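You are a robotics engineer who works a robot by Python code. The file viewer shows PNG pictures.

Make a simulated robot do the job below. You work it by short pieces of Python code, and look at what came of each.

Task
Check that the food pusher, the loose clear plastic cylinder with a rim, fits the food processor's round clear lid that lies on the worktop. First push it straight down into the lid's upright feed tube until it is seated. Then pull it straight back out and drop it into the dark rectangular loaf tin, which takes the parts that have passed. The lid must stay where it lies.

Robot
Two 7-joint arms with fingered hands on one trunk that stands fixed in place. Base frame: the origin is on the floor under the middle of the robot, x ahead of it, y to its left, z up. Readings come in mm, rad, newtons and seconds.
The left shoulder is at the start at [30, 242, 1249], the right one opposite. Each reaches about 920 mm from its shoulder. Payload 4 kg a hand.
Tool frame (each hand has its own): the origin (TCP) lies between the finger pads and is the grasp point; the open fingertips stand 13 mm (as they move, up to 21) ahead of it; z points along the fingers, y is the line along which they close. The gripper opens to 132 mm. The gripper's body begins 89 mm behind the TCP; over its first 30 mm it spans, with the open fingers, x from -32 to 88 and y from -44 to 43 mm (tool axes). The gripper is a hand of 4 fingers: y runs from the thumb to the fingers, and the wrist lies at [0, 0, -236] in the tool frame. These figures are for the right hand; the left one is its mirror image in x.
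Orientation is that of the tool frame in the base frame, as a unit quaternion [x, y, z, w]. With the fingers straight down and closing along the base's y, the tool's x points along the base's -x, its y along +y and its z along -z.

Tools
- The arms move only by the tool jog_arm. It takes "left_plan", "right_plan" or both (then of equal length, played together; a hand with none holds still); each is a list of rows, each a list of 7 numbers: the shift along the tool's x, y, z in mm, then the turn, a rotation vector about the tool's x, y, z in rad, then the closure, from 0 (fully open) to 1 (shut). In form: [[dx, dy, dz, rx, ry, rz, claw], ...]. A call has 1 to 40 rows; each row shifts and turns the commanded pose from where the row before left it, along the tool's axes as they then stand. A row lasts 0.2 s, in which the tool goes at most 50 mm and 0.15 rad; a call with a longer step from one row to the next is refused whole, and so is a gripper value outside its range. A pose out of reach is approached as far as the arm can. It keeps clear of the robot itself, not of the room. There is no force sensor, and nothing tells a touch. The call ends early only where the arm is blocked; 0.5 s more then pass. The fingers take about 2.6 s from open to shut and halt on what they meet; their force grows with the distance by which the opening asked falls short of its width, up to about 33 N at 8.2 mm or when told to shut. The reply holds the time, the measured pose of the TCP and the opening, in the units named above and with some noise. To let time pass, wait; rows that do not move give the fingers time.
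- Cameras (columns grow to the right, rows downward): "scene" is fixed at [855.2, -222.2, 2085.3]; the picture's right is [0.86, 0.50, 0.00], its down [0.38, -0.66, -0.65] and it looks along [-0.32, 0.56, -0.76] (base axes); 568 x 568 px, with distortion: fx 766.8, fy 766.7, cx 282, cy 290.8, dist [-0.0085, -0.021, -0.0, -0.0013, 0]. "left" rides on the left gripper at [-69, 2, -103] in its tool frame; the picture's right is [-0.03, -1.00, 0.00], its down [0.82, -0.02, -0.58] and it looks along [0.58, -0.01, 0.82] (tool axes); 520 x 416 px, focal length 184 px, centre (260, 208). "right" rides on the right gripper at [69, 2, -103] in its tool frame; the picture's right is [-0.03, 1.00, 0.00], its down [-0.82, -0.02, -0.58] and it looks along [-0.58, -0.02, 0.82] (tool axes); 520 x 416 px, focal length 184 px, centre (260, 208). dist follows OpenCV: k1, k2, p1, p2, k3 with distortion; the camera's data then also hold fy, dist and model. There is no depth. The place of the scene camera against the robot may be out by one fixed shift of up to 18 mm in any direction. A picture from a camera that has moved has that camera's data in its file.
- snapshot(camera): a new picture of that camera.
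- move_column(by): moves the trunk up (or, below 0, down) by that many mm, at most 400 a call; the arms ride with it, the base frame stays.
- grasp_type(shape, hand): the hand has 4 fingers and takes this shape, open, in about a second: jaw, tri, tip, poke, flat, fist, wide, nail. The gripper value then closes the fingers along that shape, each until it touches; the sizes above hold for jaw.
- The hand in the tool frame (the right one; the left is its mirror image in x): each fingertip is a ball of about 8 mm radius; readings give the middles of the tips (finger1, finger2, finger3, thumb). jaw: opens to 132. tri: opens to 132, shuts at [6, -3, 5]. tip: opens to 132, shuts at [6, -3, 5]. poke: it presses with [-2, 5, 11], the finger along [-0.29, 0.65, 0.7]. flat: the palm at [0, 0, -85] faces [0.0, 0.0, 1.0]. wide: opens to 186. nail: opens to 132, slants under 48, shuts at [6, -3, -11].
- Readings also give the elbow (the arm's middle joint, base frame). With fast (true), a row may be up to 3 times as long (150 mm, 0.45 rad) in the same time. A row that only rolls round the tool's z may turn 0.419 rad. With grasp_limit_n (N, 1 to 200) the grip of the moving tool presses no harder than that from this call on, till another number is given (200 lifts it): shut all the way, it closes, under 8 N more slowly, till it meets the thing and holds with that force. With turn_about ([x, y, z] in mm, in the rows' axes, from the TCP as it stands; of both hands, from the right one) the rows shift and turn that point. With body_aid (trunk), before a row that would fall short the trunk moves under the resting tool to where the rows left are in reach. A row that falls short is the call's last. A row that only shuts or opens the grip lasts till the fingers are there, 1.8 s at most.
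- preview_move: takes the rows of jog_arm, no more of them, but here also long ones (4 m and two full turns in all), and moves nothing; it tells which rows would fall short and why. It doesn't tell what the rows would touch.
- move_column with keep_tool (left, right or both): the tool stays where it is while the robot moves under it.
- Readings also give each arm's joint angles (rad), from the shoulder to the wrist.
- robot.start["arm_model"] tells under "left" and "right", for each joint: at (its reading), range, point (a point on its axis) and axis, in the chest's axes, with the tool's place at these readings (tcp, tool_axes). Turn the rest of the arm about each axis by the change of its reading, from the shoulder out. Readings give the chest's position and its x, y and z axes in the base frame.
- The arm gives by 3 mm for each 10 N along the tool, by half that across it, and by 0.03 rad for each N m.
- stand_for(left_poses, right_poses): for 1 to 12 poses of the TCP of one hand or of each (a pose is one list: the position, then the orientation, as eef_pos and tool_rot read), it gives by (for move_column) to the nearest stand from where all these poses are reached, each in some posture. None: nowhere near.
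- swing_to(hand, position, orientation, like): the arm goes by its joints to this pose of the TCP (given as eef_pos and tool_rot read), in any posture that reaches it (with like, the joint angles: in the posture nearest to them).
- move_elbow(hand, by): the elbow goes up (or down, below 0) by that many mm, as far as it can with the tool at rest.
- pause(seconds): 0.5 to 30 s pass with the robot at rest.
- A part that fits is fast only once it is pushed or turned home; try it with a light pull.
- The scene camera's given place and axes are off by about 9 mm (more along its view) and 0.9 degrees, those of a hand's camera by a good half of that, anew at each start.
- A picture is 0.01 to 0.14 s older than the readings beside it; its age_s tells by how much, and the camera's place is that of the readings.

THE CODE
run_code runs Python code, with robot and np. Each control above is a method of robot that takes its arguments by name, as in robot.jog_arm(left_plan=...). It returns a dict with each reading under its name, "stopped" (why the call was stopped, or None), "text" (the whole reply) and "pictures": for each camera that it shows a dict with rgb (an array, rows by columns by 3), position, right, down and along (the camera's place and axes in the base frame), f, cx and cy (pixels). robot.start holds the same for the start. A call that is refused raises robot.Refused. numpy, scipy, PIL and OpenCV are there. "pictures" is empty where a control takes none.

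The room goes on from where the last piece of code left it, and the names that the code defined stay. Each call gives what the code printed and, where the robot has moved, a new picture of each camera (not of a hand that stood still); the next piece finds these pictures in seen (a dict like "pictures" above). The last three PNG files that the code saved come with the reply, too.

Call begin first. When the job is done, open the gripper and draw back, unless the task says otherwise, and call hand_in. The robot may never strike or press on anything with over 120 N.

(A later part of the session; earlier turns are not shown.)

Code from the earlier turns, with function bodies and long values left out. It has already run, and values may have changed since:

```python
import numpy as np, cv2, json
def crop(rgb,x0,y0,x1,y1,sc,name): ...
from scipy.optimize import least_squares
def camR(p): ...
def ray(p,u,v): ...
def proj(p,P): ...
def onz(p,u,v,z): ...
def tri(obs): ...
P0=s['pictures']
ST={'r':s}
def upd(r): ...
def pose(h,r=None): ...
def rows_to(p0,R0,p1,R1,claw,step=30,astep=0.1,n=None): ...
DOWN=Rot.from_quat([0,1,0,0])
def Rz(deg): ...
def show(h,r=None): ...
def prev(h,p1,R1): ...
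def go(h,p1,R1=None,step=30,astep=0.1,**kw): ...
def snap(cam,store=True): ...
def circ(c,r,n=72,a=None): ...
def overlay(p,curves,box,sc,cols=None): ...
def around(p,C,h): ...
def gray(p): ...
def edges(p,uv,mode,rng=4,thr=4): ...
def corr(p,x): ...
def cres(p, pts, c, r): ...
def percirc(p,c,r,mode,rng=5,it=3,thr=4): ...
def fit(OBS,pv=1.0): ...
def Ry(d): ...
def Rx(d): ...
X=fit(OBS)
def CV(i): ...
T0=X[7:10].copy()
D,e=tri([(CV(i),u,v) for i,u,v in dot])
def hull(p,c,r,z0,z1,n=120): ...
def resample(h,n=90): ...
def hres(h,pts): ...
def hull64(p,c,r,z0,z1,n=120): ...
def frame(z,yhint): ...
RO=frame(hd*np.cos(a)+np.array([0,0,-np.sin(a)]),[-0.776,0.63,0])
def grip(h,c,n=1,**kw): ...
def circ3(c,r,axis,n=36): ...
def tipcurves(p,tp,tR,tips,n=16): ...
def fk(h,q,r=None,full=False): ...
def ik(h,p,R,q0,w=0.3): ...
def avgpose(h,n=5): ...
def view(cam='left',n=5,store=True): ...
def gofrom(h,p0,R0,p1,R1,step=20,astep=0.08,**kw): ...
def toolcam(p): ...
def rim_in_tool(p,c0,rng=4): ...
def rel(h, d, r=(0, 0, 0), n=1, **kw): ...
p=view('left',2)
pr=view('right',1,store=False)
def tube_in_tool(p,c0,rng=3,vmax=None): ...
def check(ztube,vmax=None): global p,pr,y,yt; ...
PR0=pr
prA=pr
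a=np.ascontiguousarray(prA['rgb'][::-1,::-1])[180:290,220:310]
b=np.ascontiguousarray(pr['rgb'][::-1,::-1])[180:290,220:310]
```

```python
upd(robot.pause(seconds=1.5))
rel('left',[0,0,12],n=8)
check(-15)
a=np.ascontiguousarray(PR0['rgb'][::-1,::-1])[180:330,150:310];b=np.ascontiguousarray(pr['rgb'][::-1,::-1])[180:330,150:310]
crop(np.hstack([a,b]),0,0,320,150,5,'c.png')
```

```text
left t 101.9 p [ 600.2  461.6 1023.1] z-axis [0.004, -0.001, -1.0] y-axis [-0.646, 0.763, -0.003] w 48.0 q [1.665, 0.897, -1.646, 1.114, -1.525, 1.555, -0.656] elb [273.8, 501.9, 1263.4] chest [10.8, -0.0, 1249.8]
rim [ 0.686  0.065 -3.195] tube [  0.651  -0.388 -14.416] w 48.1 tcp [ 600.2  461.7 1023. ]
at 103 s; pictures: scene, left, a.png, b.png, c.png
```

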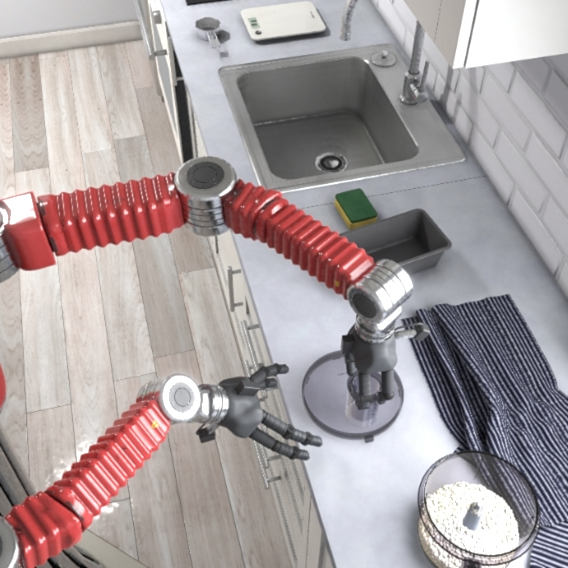

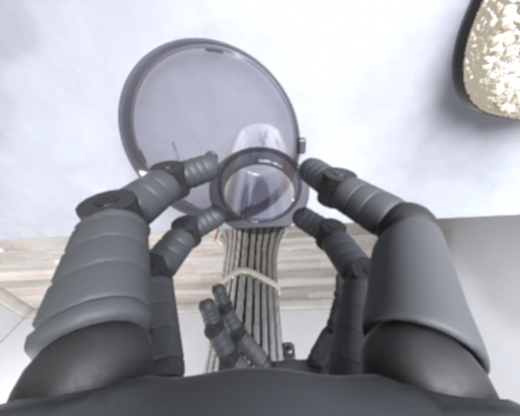

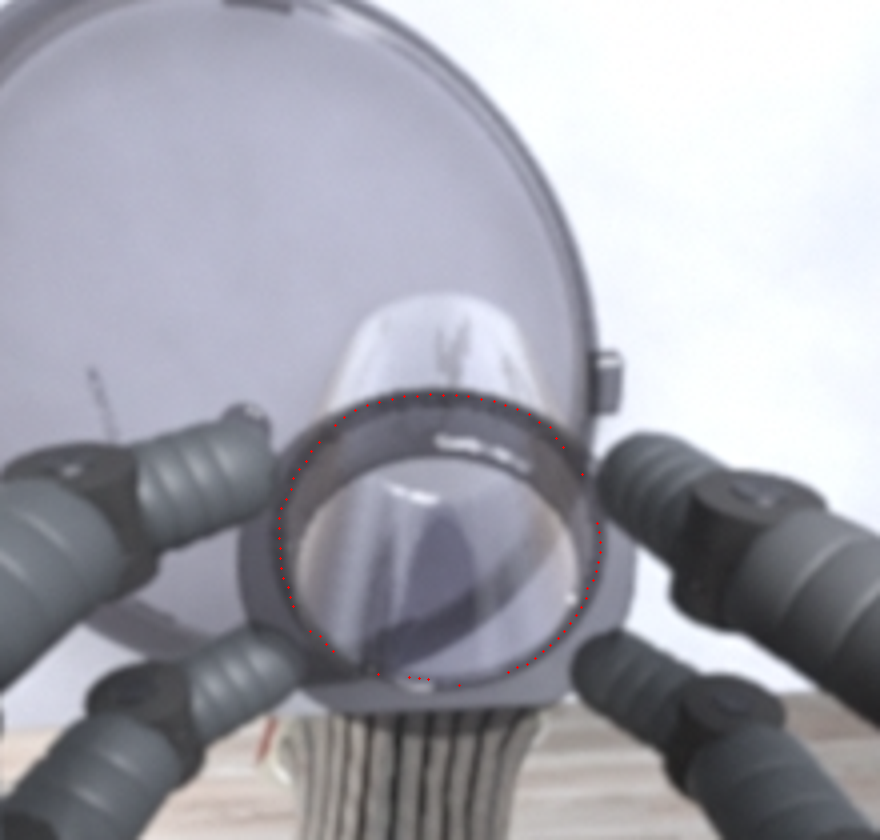

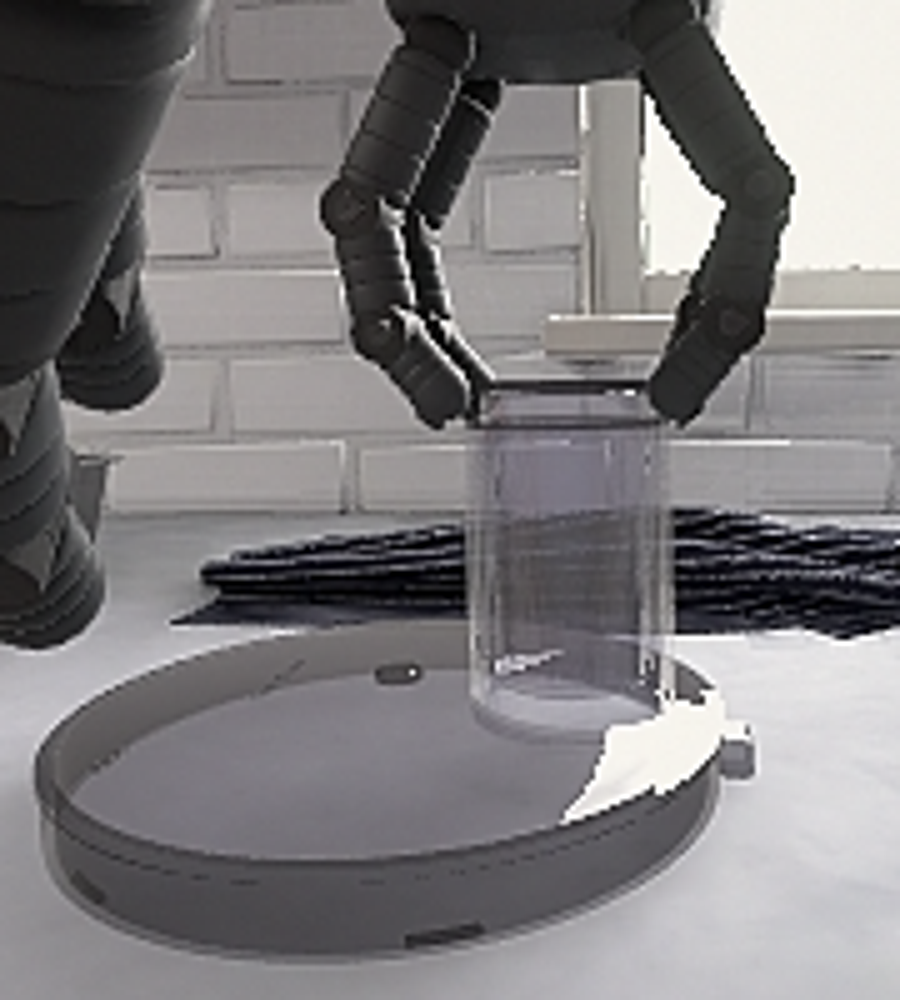

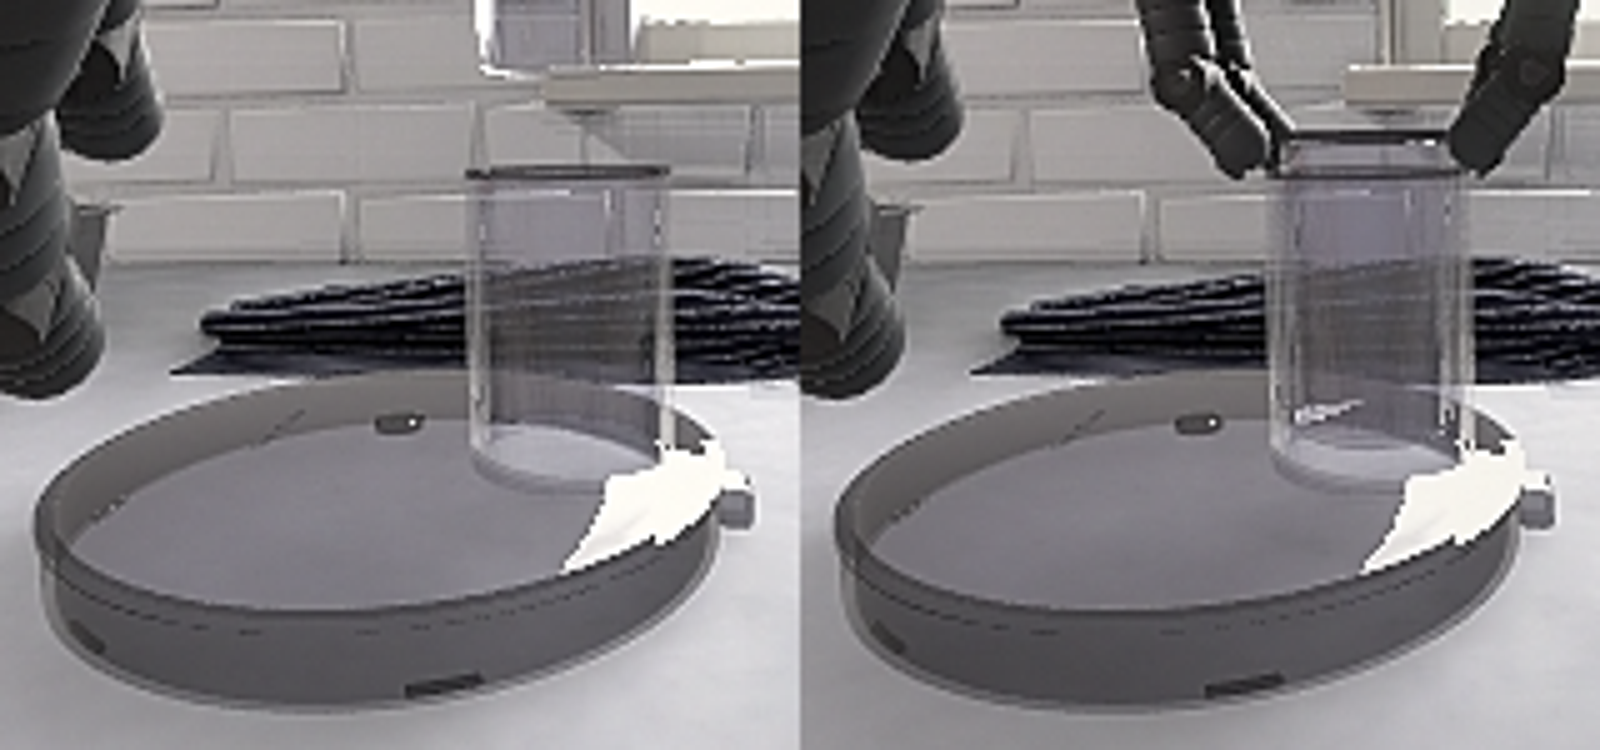

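```python
rel('left',[0,0,100],n=20)
check(-114)
sc=view('scene',2,store=False)
crop(P0['scene']['rgb'],305,180,465,305,7,'c.png')
```

```text
left t 107.2 p [ 601.7  459.9 1121.9] z-axis [0.004, -0.001, -1.0] y-axis [-0.646, 0.763, -0.003] w 48.1 q [1.813, 0.862, -1.602, 1.052, -1.517, 1.742, -0.679] elb [279.1, 493.9, 1302.8] chest [10.7, -0.0, 1249.8]
rim [ 0.86  -0.053 -2.989] tube [   0.207    0.036 -114.89 ] w 48.1 tcp [ 601.8  459.9 1121.7]
at 109 s; pictures: scene, left, a.png, b.png, c.png
```

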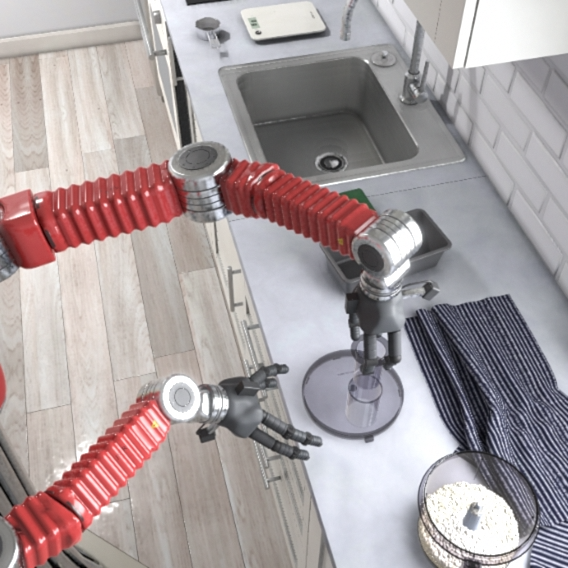

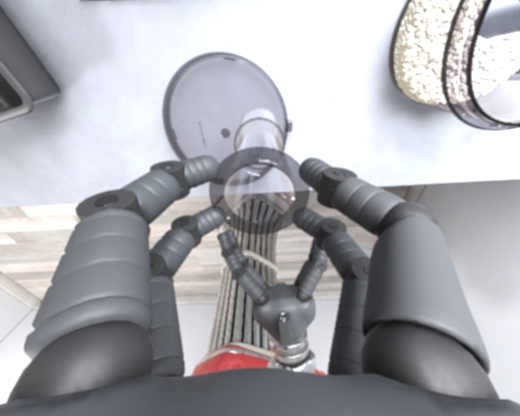

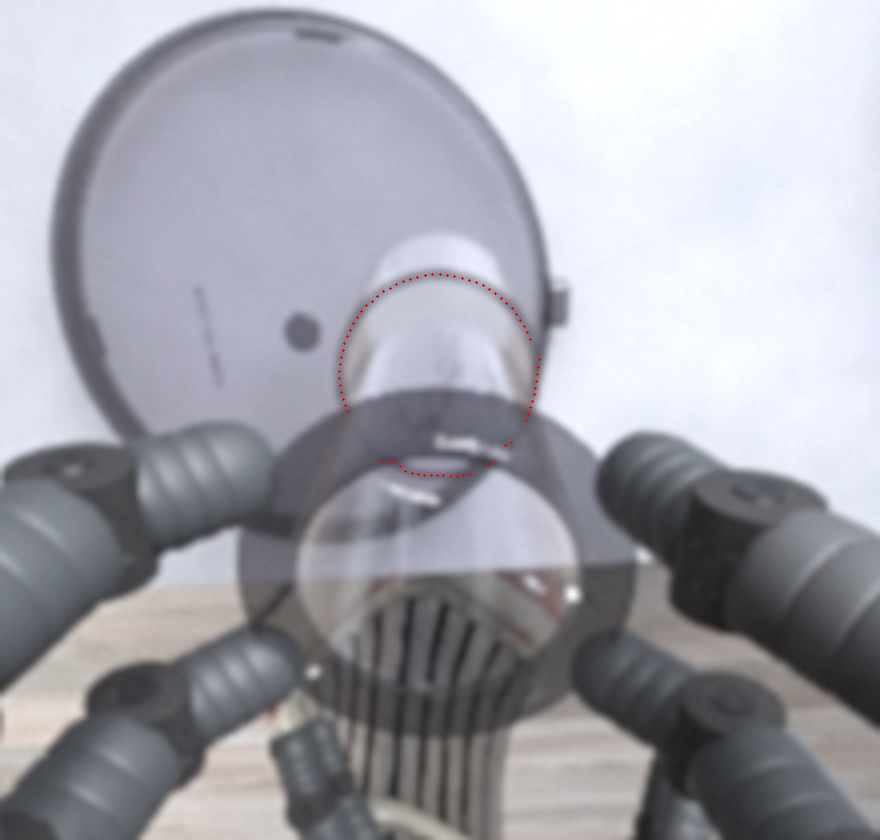

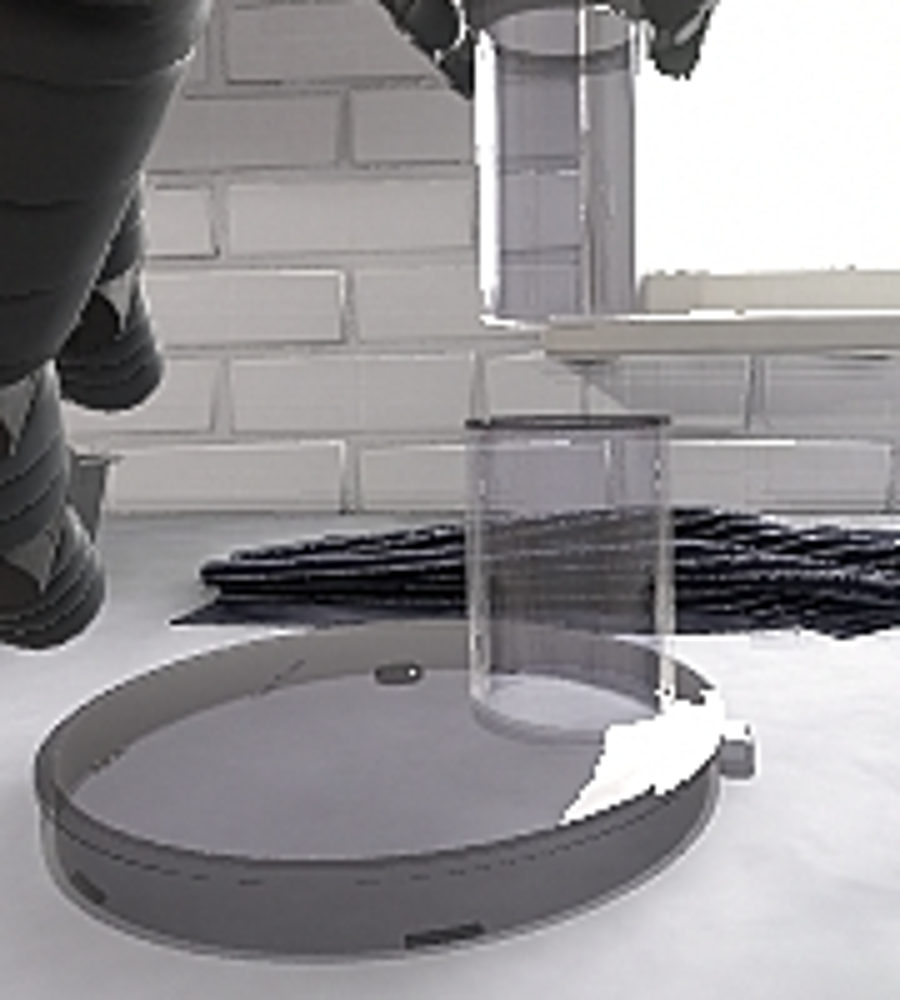

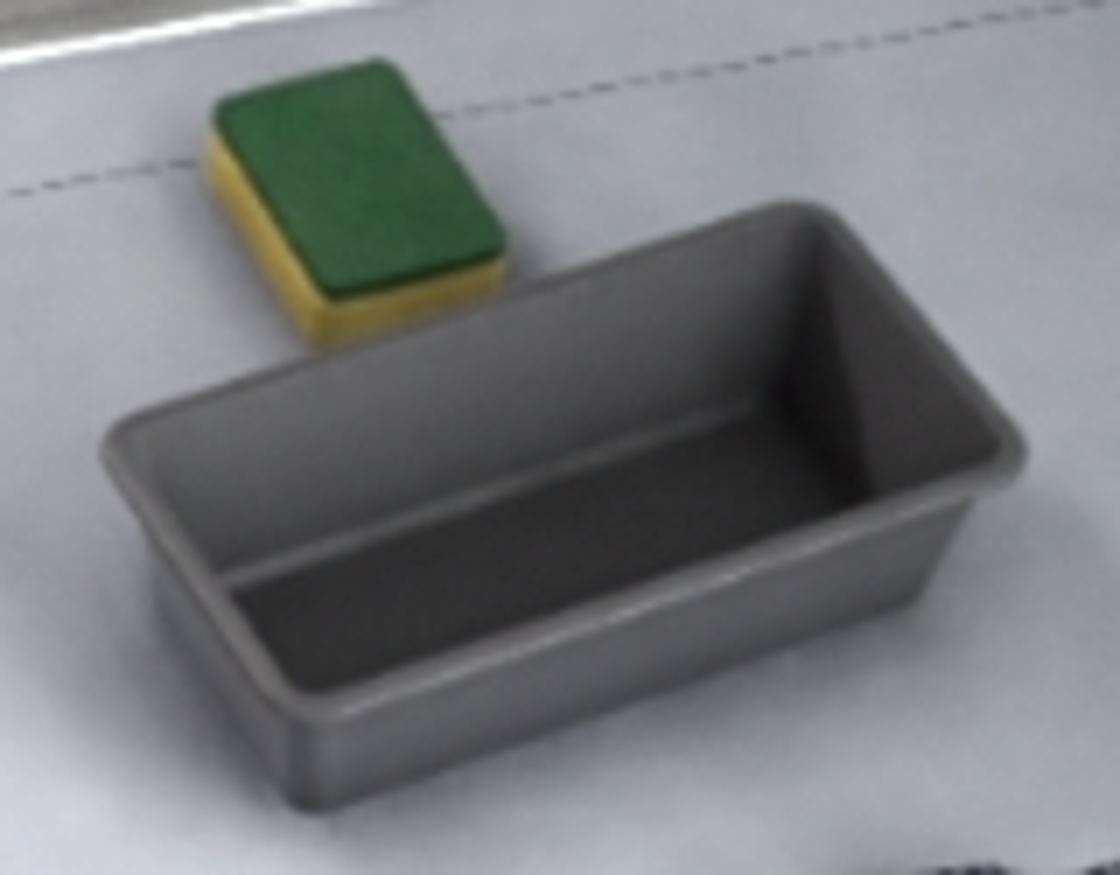

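```python
S0=P0['scene']
known=[(T0,(365.3,388.2)),(np.array([650.4,324.9,991]),(354.8,468.6)),(D,(353,388))]
so=least_squares(lambda x:np.r_[np.concatenate([(proj(corr(S0,x),P)[0]-uv)/0.5 for P,uv in known]),x[:3]/10,x[3:]/0.012],np.zeros(6));print(so.x,so.fun[:6])
SCN=corr(S0,so.x)
for z in (970,980):
    C=np.array([onz(SCN,u,v,z) for u,v in [(317.1,241.2),(421.6,205.9),(453.8,246.6),(347.4,284.5)]]);print(C,C.mean(0),np.linalg.norm(C-np.roll(C,1,0),axis=1))
print('bottom corner',onz(SCN,305+300/7,180+820/7,910))
crop(pr['rgb'],280,130,520,400,4,'a.png')
for z in (1400,1450,1500): print('cab',onz(SCN,453,68,z),onz(SCN,403,0,z))
```

```text
[-9.942 -2.3   -5.07  -0.011  0.004 -0.007] [-0.237 -0.408 -0.389  0.505  0.606 -0.159]
[[350.977 756.88  970.   ]
 [494.786 959.942 970.   ]
 [599.509 880.586 970.   ]
 [458.063 682.234 970.   ]] [475.834 819.911 970.   ] [130.535 248.827 131.393 243.619]
[[355.406 748.087 980.   ]
 [497.932 949.337 980.   ]
 [601.72  870.689 980.   ]
 [461.537 674.107 980.   ]] [479.149 810.555 980.   ] [129.37  246.607 130.221 241.445]
bottom corner [453.378 701.1   910.   ]
cab [ 546.531  824.92  1400.   ] [ 390.117  981.354 1400.   ]
cab [ 568.311  748.657 1450.   ] [ 423.22   893.766 1450.   ]
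cab [ 590.09   672.394 1500.   ] [ 456.323  806.178 1500.   ]
at 109 s; pictures: a.png
```

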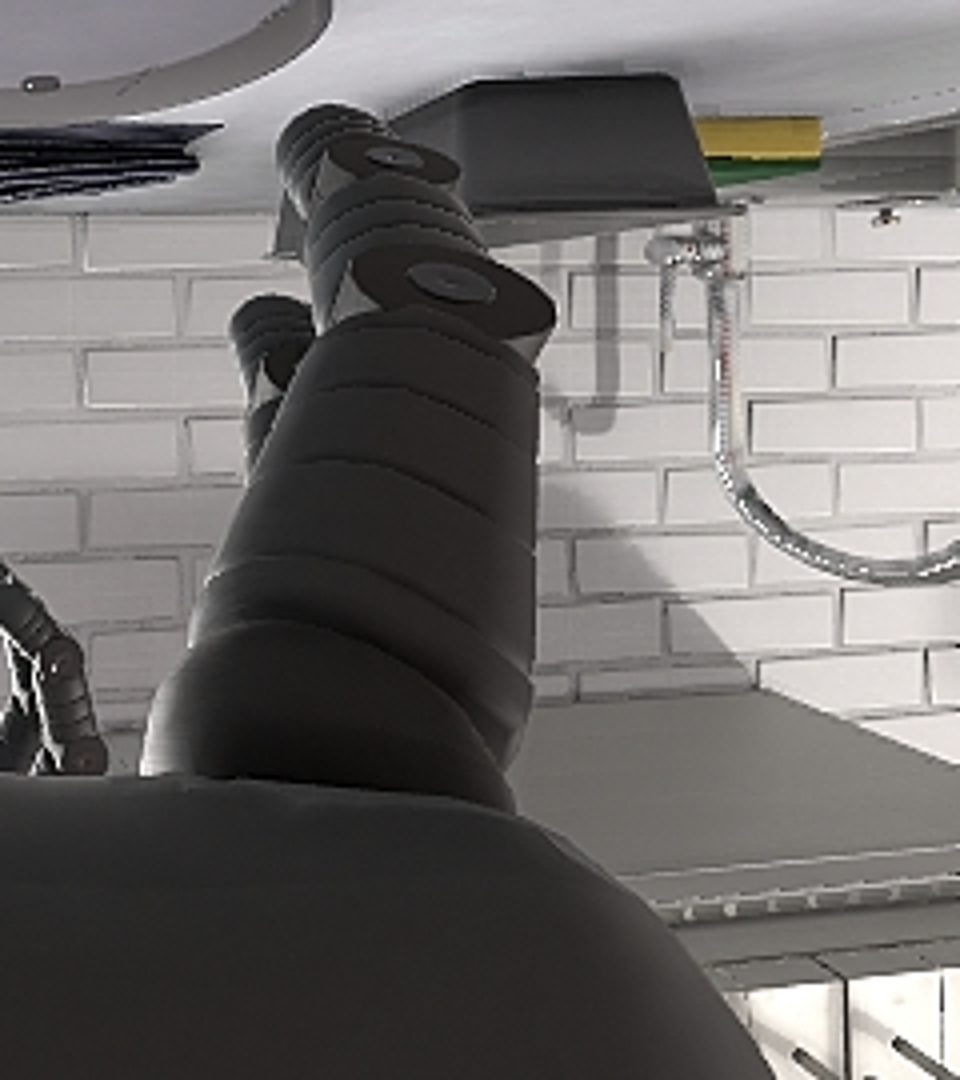

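```python
RT=Rz(54)*DOWN
print(prev('left',[442,764,1085],RT))
go('left',[520,600,1115],Rz(47)*DOWN,step=16)
p1=view('left',1)
go('left',[436,755,1095],RT,step=16)
p=view('left',1);y,pts=rim_in_tool(p,[0,0,-3],3);print(y)
crop(p['rgb'],100,0,420,260,3.5,'a.png')
crop(p1['rgb'],0,0,320,260,3.5,'b.png')
```

```text
every row is in reach
left fingertips at the last pose, as now bent (base frame): [[426.0, 798.0, 1082.0], [406.0, 768.0, 1082.0], [457.0, 731.0, 1082.0], [477.0, 761.0, 1082.0]]
left t 111.9 p [ 518.8  599.8 1116. ] z-axis [-0.003, 0.003, -1.0] y-axis [-0.729, 0.685, 0.004] w 48.1 q [1.826, 1.141, -1.59, 1.087, -1.576, 1.775, -0.81] elb [198.7, 550.1, 1286.5] chest [10.7, -0.0, 1249.8]
left t 115.2 p [ 435.5  755.8 1094.8] z-axis [0.005, -0.004, -1.0] y-axis [-0.809, 0.588, -0.006] w 48.0 q [1.808, 1.236, -1.574, 0.712, -1.665, 1.74, -1.157] elb [172.1, 566.2, 1284.5] chest [10.7, -0.0, 1249.8]
[ 0.187 -0.09  -3.697]
at 116 s; pictures: scene, left, a.png, b.png
```

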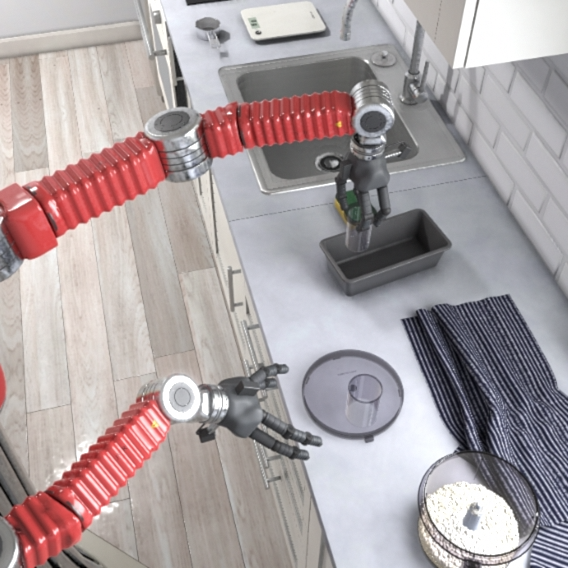

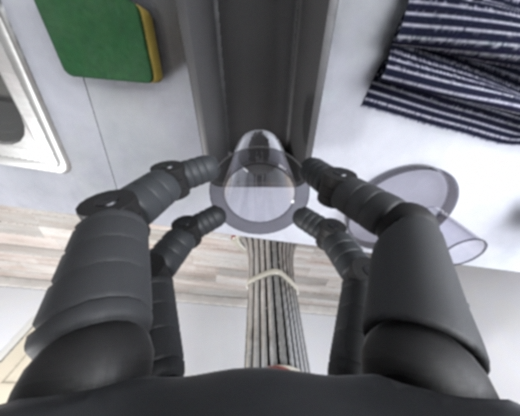

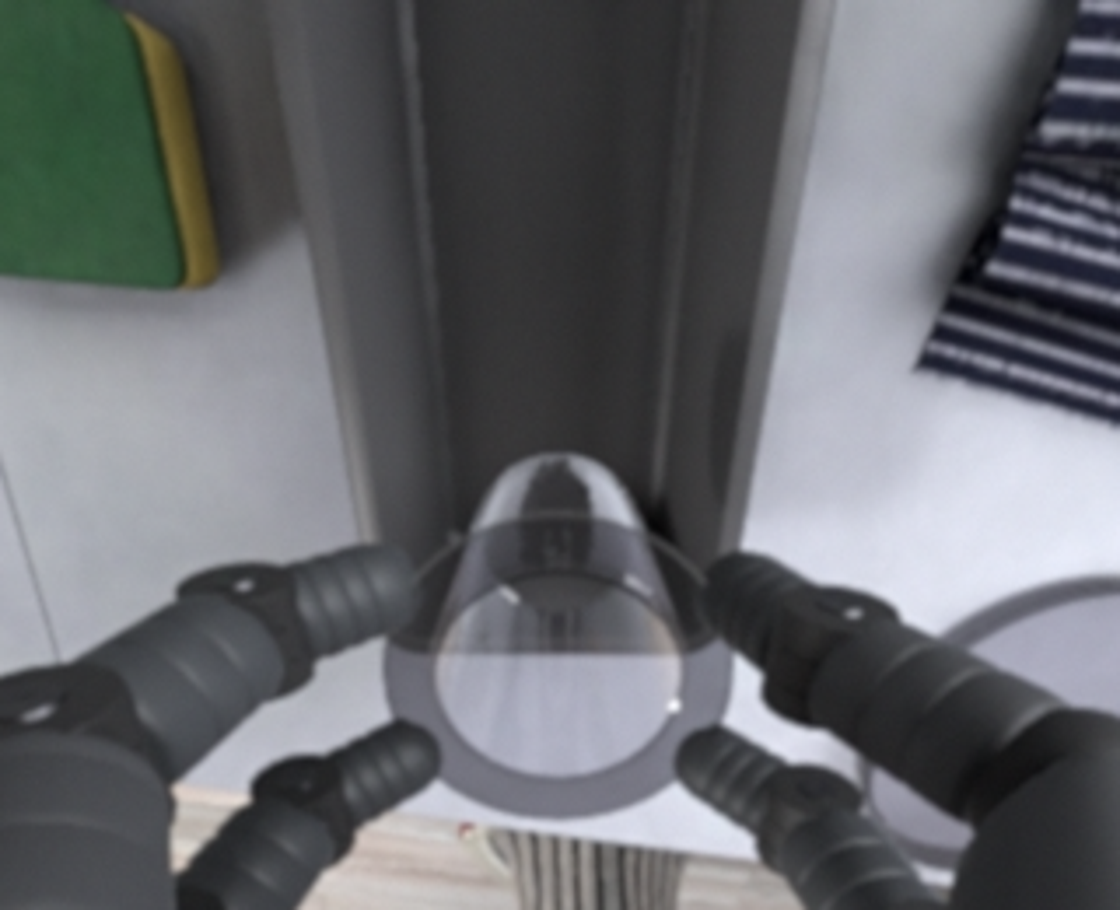

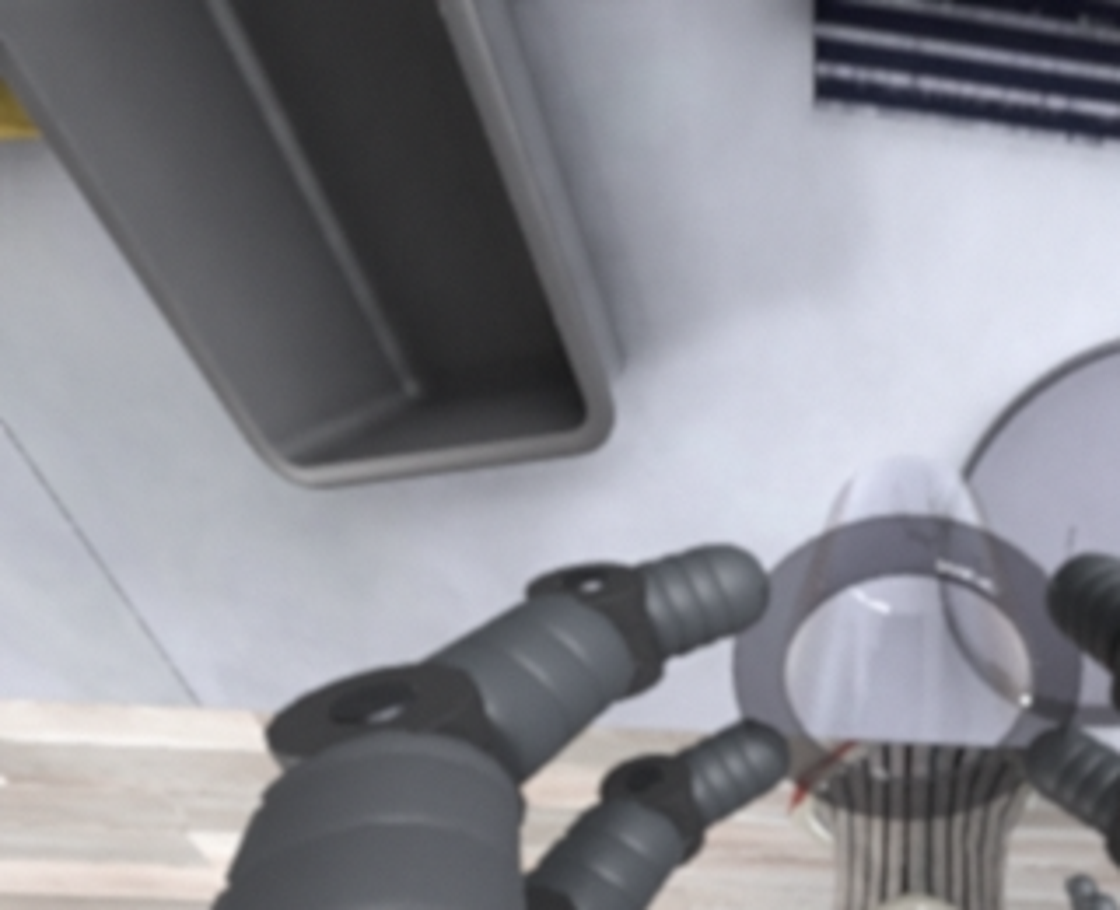

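```python
qa=corr(p,X[:7]);qb=corr(p1,X[:7])
A=lambda u,v:(100+u/3.5-.5,v/3.5-.5);B=lambda u,v:(u/3.5-.5,v/3.5-.5)
print('floor corner',tri([(qa,*A(455,537)),(qb,*B(412,390))]))
print('towel corner',tri([(qa,*A(917,367)),(qb,*B(815,103))]))
tp=p['tp']
def loc(P): return Rz(-54).apply(P-np.array([tp[0],tp[1],0]))
for z in (965,975): print('rim',z,[loc(onz(qa,*A(u,v),z)) for u,v in [(560,655),(350,480),(750,480)]],[loc(onz(qb,*B(u,v),z)) for u,v in [(450,472),(200,355),(560,230)]])
print('floor',[loc(onz(qa,*A(u,v),914)) for u,v in [(455,537),(435,300),(675,300)]])
for d in (10,20,28):
    t=tp+Rz(54).apply([d,0,0]); print(d,prev('left',t,RT)[:150]); print(prev('left',[t[0],t[1],1000],RT)[:150])
```

```text
floor corner (array([381.664, 757.497, 914.883]), [0.2, 0.2])
towel corner (array([569.671, 704.688, 909.989]), [0.5, 0.5])
rim 965 [array([-60.839,  -0.606, 965.   ]), array([  5.834,  72.267, 965.   ]), array([  8.167, -64.576, 965.   ])] [array([-54.916,  11.665, 965.   ]), array([ -9.924,  75.694, 965.   ]), array([  8.637, -59.094, 965.   ])]
rim 975 [array([-55.337,  -0.465, 975.   ]), array([  8.433,  69.234, 975.   ]), array([ 10.664, -61.65 , 975.   ])] [array([-53.219,   4.566, 975.   ]), array([-10.028,  66.032, 975.   ]), array([  7.791, -63.36 , 975.   ])]
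floor [array([-30.812,  45.821, 914.   ]), array([ 55.932,  46.371, 914.   ]), array([ 57.544, -40.474, 914.   ])]
10 every row is in reach
left fingertips at the last pose, as now bent (base frame): [[427.0, 797.0, 1090.0], [406.0, 767.0, 1089.0], [457.0, 730.0, 1089
every row is in reach
left fingertips at the last pose, as now bent (base frame): [[427.0, 797.0, 996.0], [406.0, 767.0, 995.0], [457.0, 730.0, 995.0]
20 every row is in reach
left fingertips at the last pose, as now bent (base frame): [[433.0, 805.0, 1090.0], [412.0, 775.0, 1090.0], [463.0, 738.0, 1089
every row is in reach
left fingertips at the last pose, as now bent (base frame): [[433.0, 805.0, 996.0], [412.0, 776.0, 996.0], [463.0, 739.0, 995.0]
28 left hand would fall short: row 1 (row 1: the arm is stretched; short by 4.0 mm and 0.0 rad; no clear posture reaches the last pose from here; it does
every row is in reach
left fingertips at the last pose, as now bent (base frame): [[437.0, 812.0, 996.0], [417.0, 782.0, 996.0], [468.0, 745.0, 995.0]
at 116 s; pictures: scene
```

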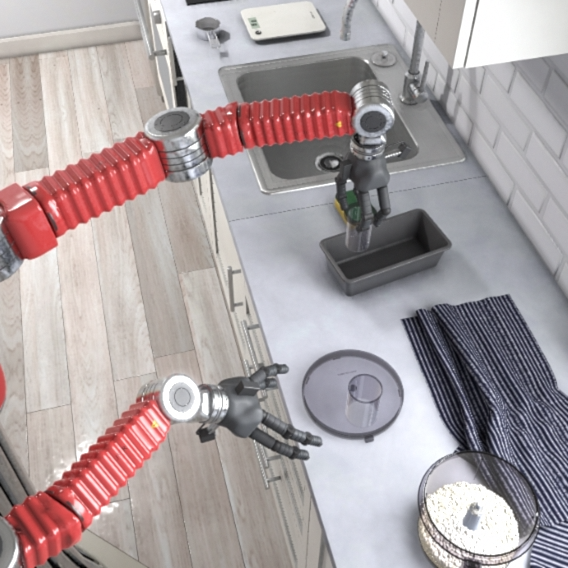

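```python
rel('left',[17,3,-20],n=4)
p0,R0=pose('left')
rel('left',[0,0,1003-p0[2]],n=12)
p=view('left',1);y,pts=rim_in_tool(p,[0,0,-3],3);print(y,p['tp'],ST['r']['left_width'])
crop(p['rgb'],100,0,420,300,3,'a.png')
sc=view('scene',2,store=False);crop(sc['rgb'],305,160,465,305,6,'b.png')
```

```text
left t 117.0 p [ 444.2  770.3 1074.2] z-axis [0.005, -0.004, -1.0] y-axis [-0.809, 0.588, -0.006] w 48.0 q [1.758, 1.154, -1.576, 0.52, -1.651, 1.686, -1.264] elb [201.0, 551.9, 1276.2] chest [10.4, 0.1, 1249.8]
left t 119.7 p [ 444.4  771.  1004.1] z-axis [0.005, -0.002, -1.0] y-axis [-0.809, 0.588, -0.005] w 48.0 q [1.58, 1.176, -1.557, 0.559, -1.562, 1.553, -1.243] elb [194.2, 557.6, 1245.8] chest [10.7, 0.1, 1249.8]
[-0.049 -0.357 -3.865] [ 444.2  771.  1003.9] 48.0
at 121 s; pictures: scene, left, a.png, b.png
```

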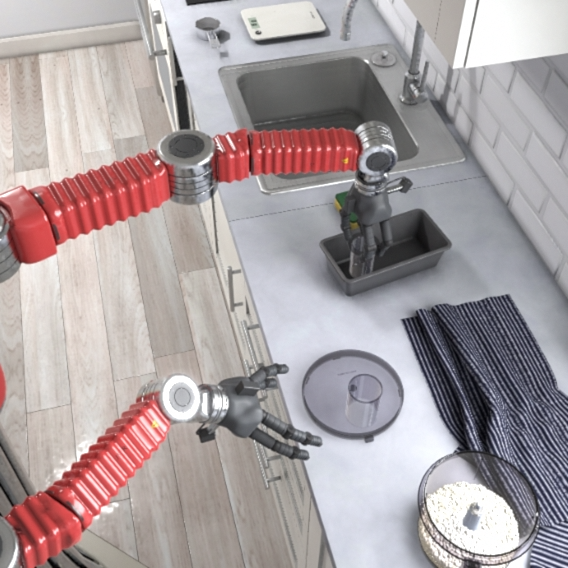

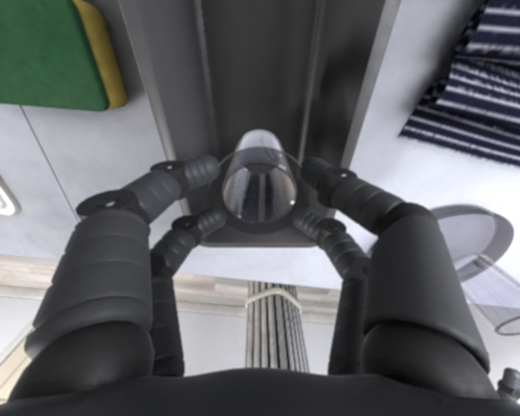

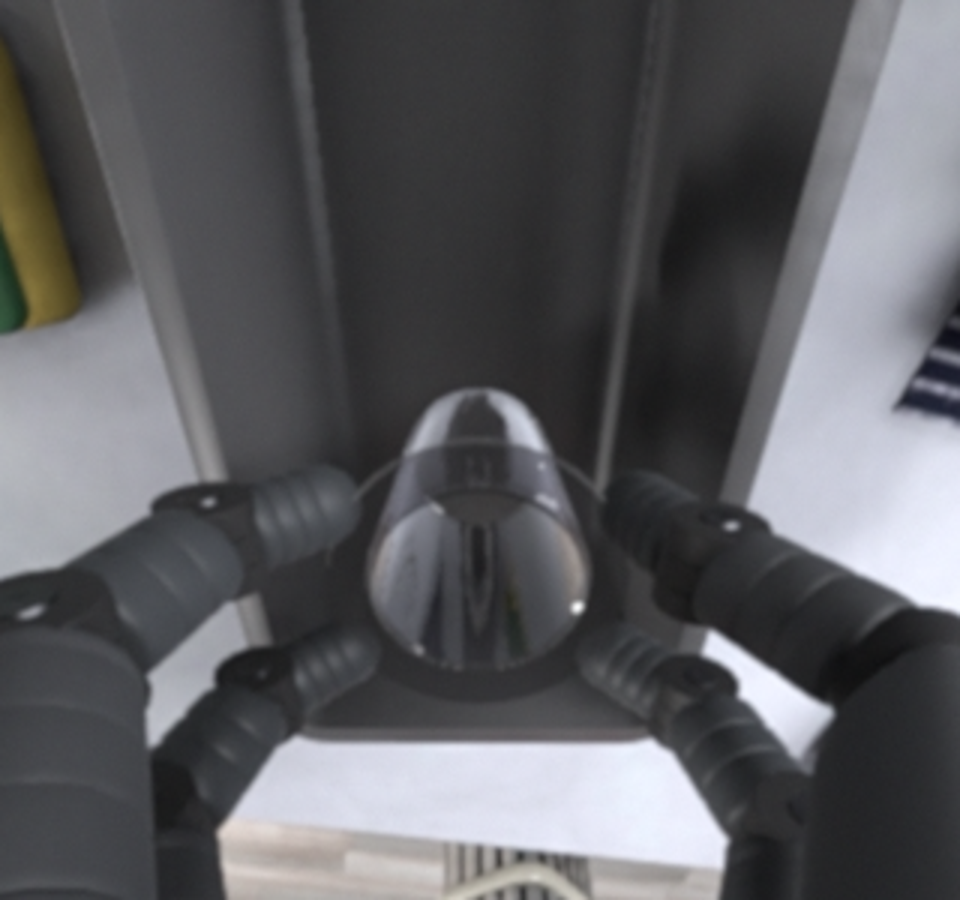

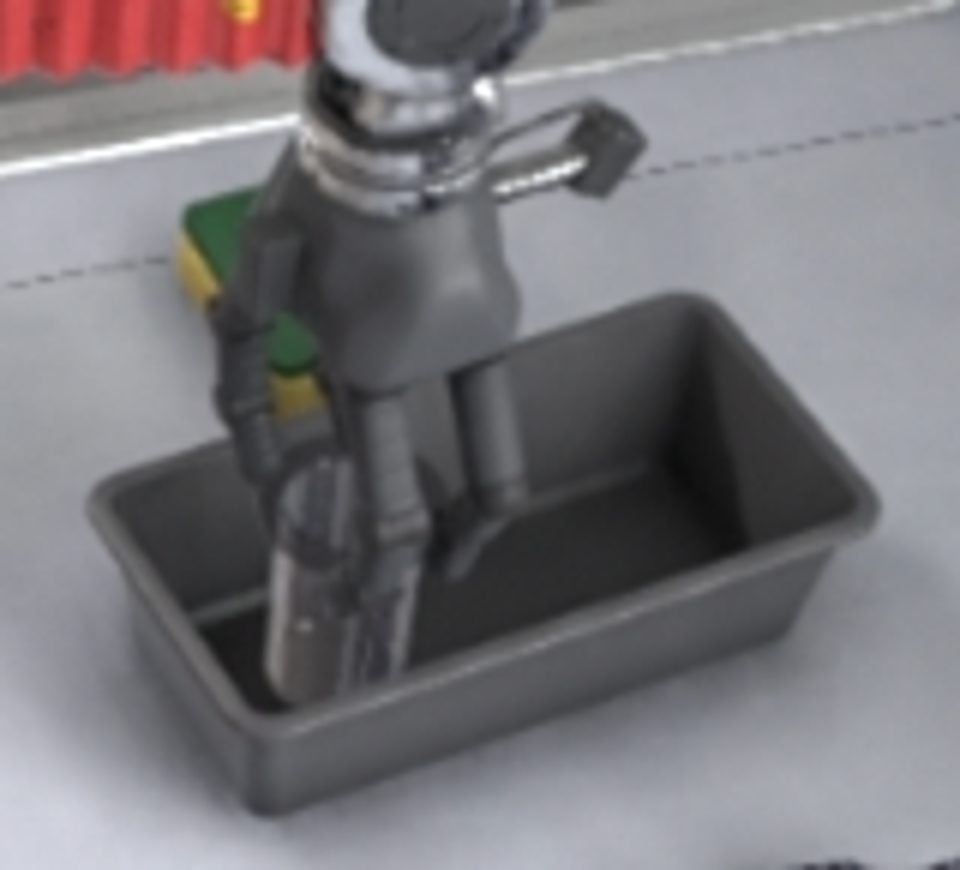

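```python
rel('left',[0,0,-4],n=3)
grip('left',0.42,3)
p=view('left',2)
crop(p['rgb'],100,0,420,300,3,'a.png')
rel('left',[0,0,60],n=8)
p=view('left',1)
crop(p['rgb'],100,0,420,300,3,'b.png')
```

```text
left t 122.0 p [ 443.3  771.3 1000.1] z-axis [0.008, -0.003, -1.0] y-axis [-0.811, 0.586, -0.008] w 48.0 q [1.569, 1.18, -1.557, 0.565, -1.557, 1.545, -1.241] elb [193.6, 556.6, 1245.6] chest [10.6, 0.1, 1249.8]
left w 75.1 [[-18.5, 46.2, 5.5], [18.5, 46.1, 4.4], [18.8, -46.0, 4.6], [-19.3, -45.6, 4.7]]
left t 126.9 p [ 442.   771.5 1060.4] z-axis [0.008, -0.003, -1.0] y-axis [-0.811, 0.586, -0.008] w 75.1 q [1.714, 1.164, -1.553, 0.538, -1.644, 1.663, -1.255] elb [197.6, 553.0, 1269.9] chest [10.8, 0.1, 1249.8]
at 127 s; pictures: scene, left, a.png, b.png
```

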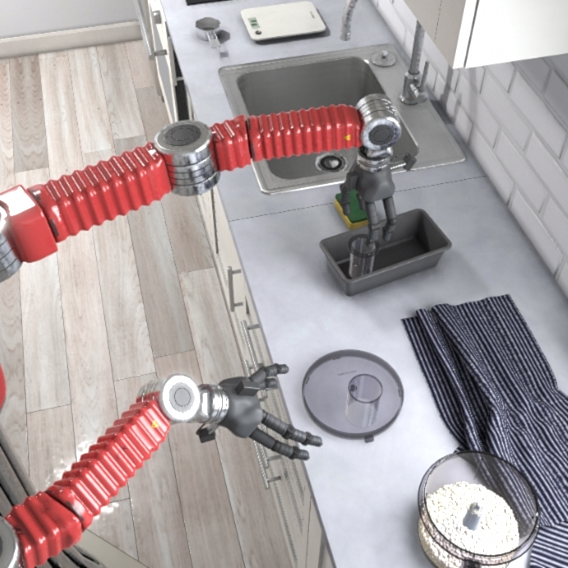

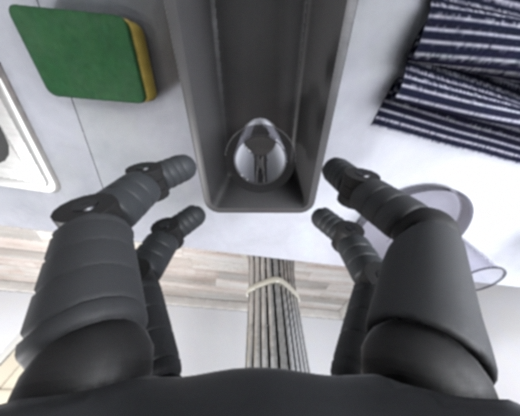

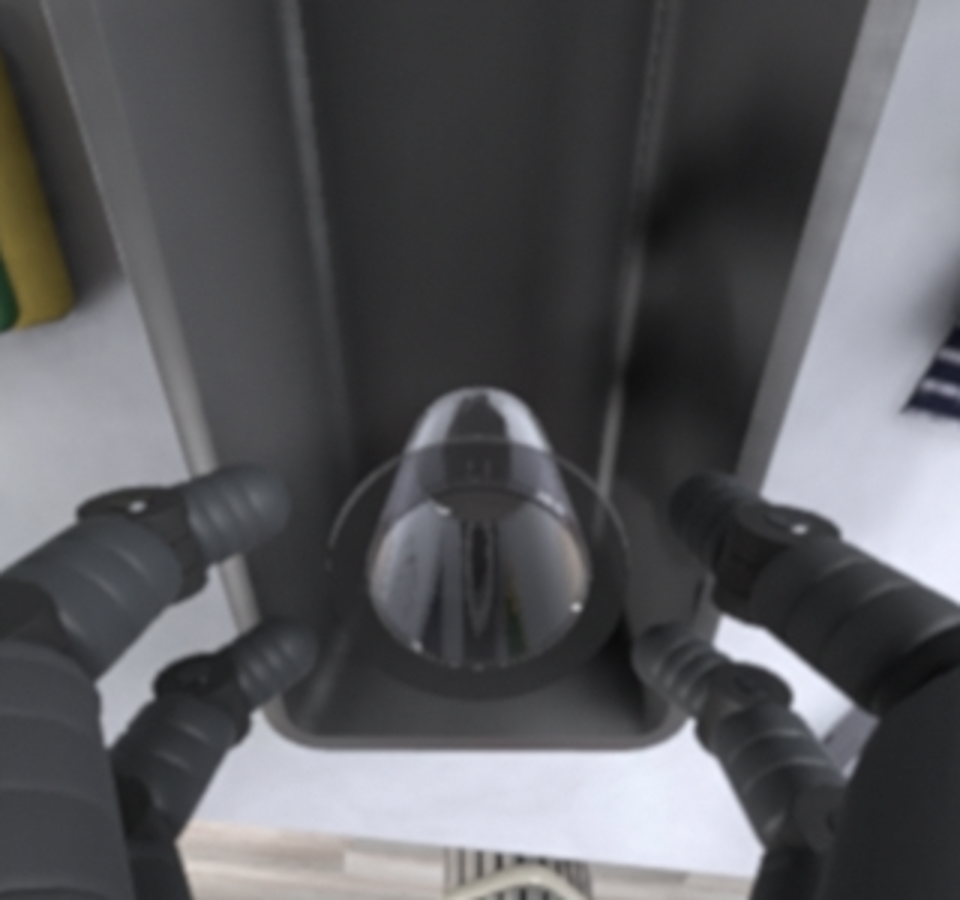

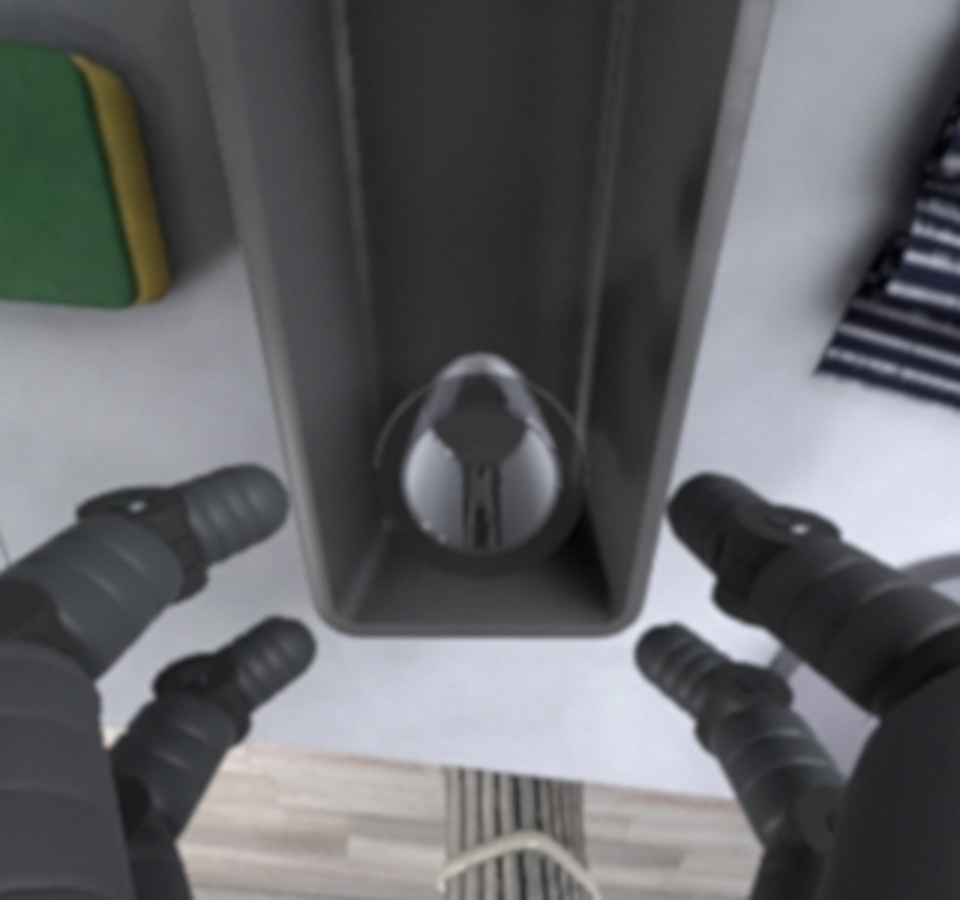

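```python
go('left',[420,735,1110])
grip('left',0.0,2,grasp_limit_n=200)
go('left',[330,560,1160],Rz(40)*DOWN)
go('right',[420,230,1060],RO)
upd(robot.pause(seconds=2))
sc=view('scene',3,store=False)
a=P0['scene']['rgb'][170:568,280:568];b=sc['rgb'][170:568,280:568]
d=np.clip(np.abs(a.astype(float)/a.mean()-b.astype(float)/b.mean())*a.mean()*4,0,255).astype(np.uint8)
crop(np.hstack([a,b,d]),0,0,288*3,398,1.9,'a.png')
```

```text
left t 128.5 p [ 422.6  734.2 1109.8] z-axis [0.004, 0.0, -1.0] y-axis [-0.81, 0.586, -0.004] w 75.1 q [1.78, 1.337, -1.503, 0.935, -1.679, 1.784, -1.037] elb [136.6, 578.9, 1282.8] chest [9.8, 0.5, 1258.1]
left w 130.8 [[-17.9, 74.1, 4.6], [18.1, 74.1, 5.0], [18.1, -74.3, 4.7], [-19.2, -74.1, 4.8]]
left t 132.5 p [ 330.3  559.5 1159.8] z-axis [0.001, -0.004, -1.0] y-axis [-0.643, 0.766, -0.004] w 130.8 q [1.798, 1.634, -1.316, 1.841, -1.454, 2.0, -0.641] elb [35.2, 598.0, 1258.6] chest [10.9, 0.1, 1248.7]
right t 134.2 p [ 419.9  230.2 1061.5] z-axis [0.517, 0.639, -0.57] y-axis [-0.775, 0.632, 0.005] w 132.1 q [1.485, 0.077, -1.634, 1.995, 0.534, -1.124, -0.309] elb [381.3, -237.6, 1206.8] chest [10.0, 0.4, 1250.0]
at 138 s; pictures: scene, right, left, a.png
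```

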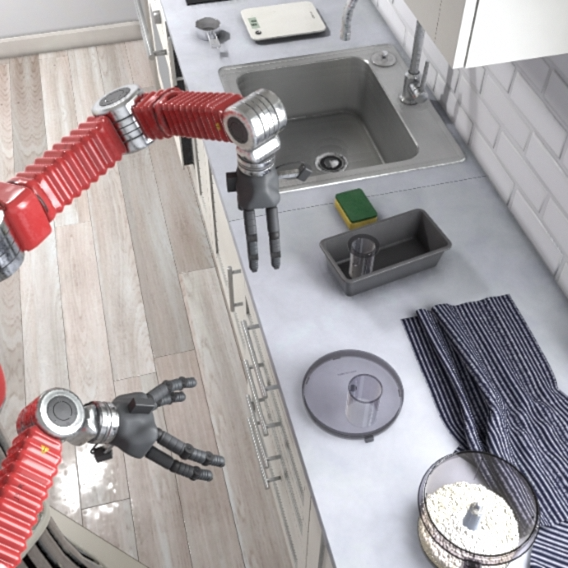

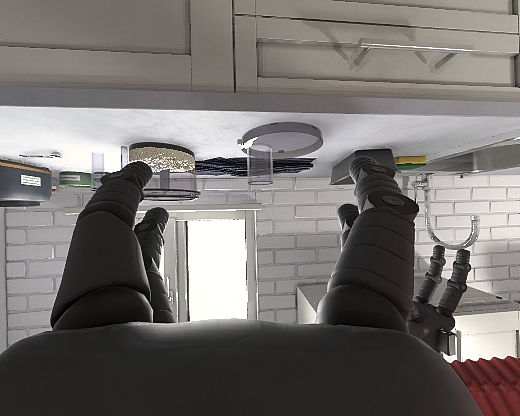

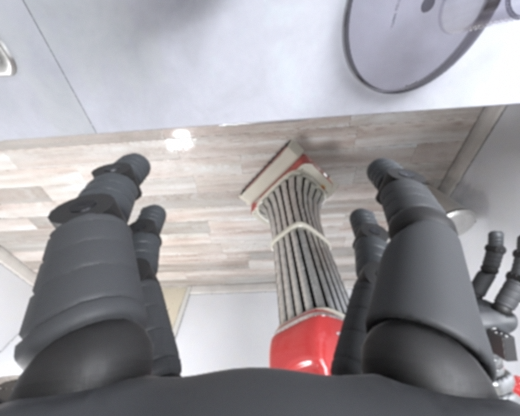

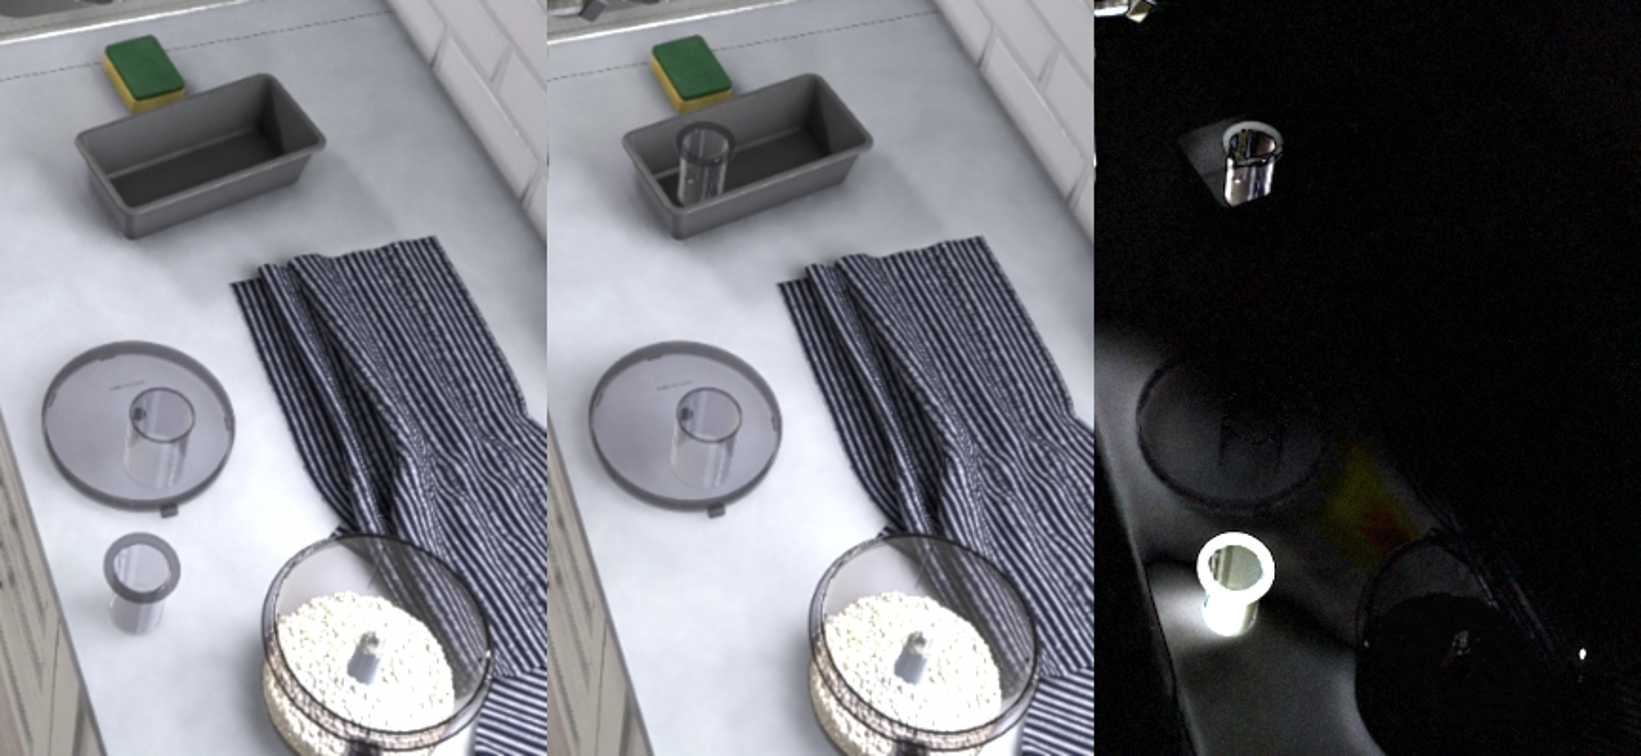

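Request:
hand_in()

```text
Handed in.
```

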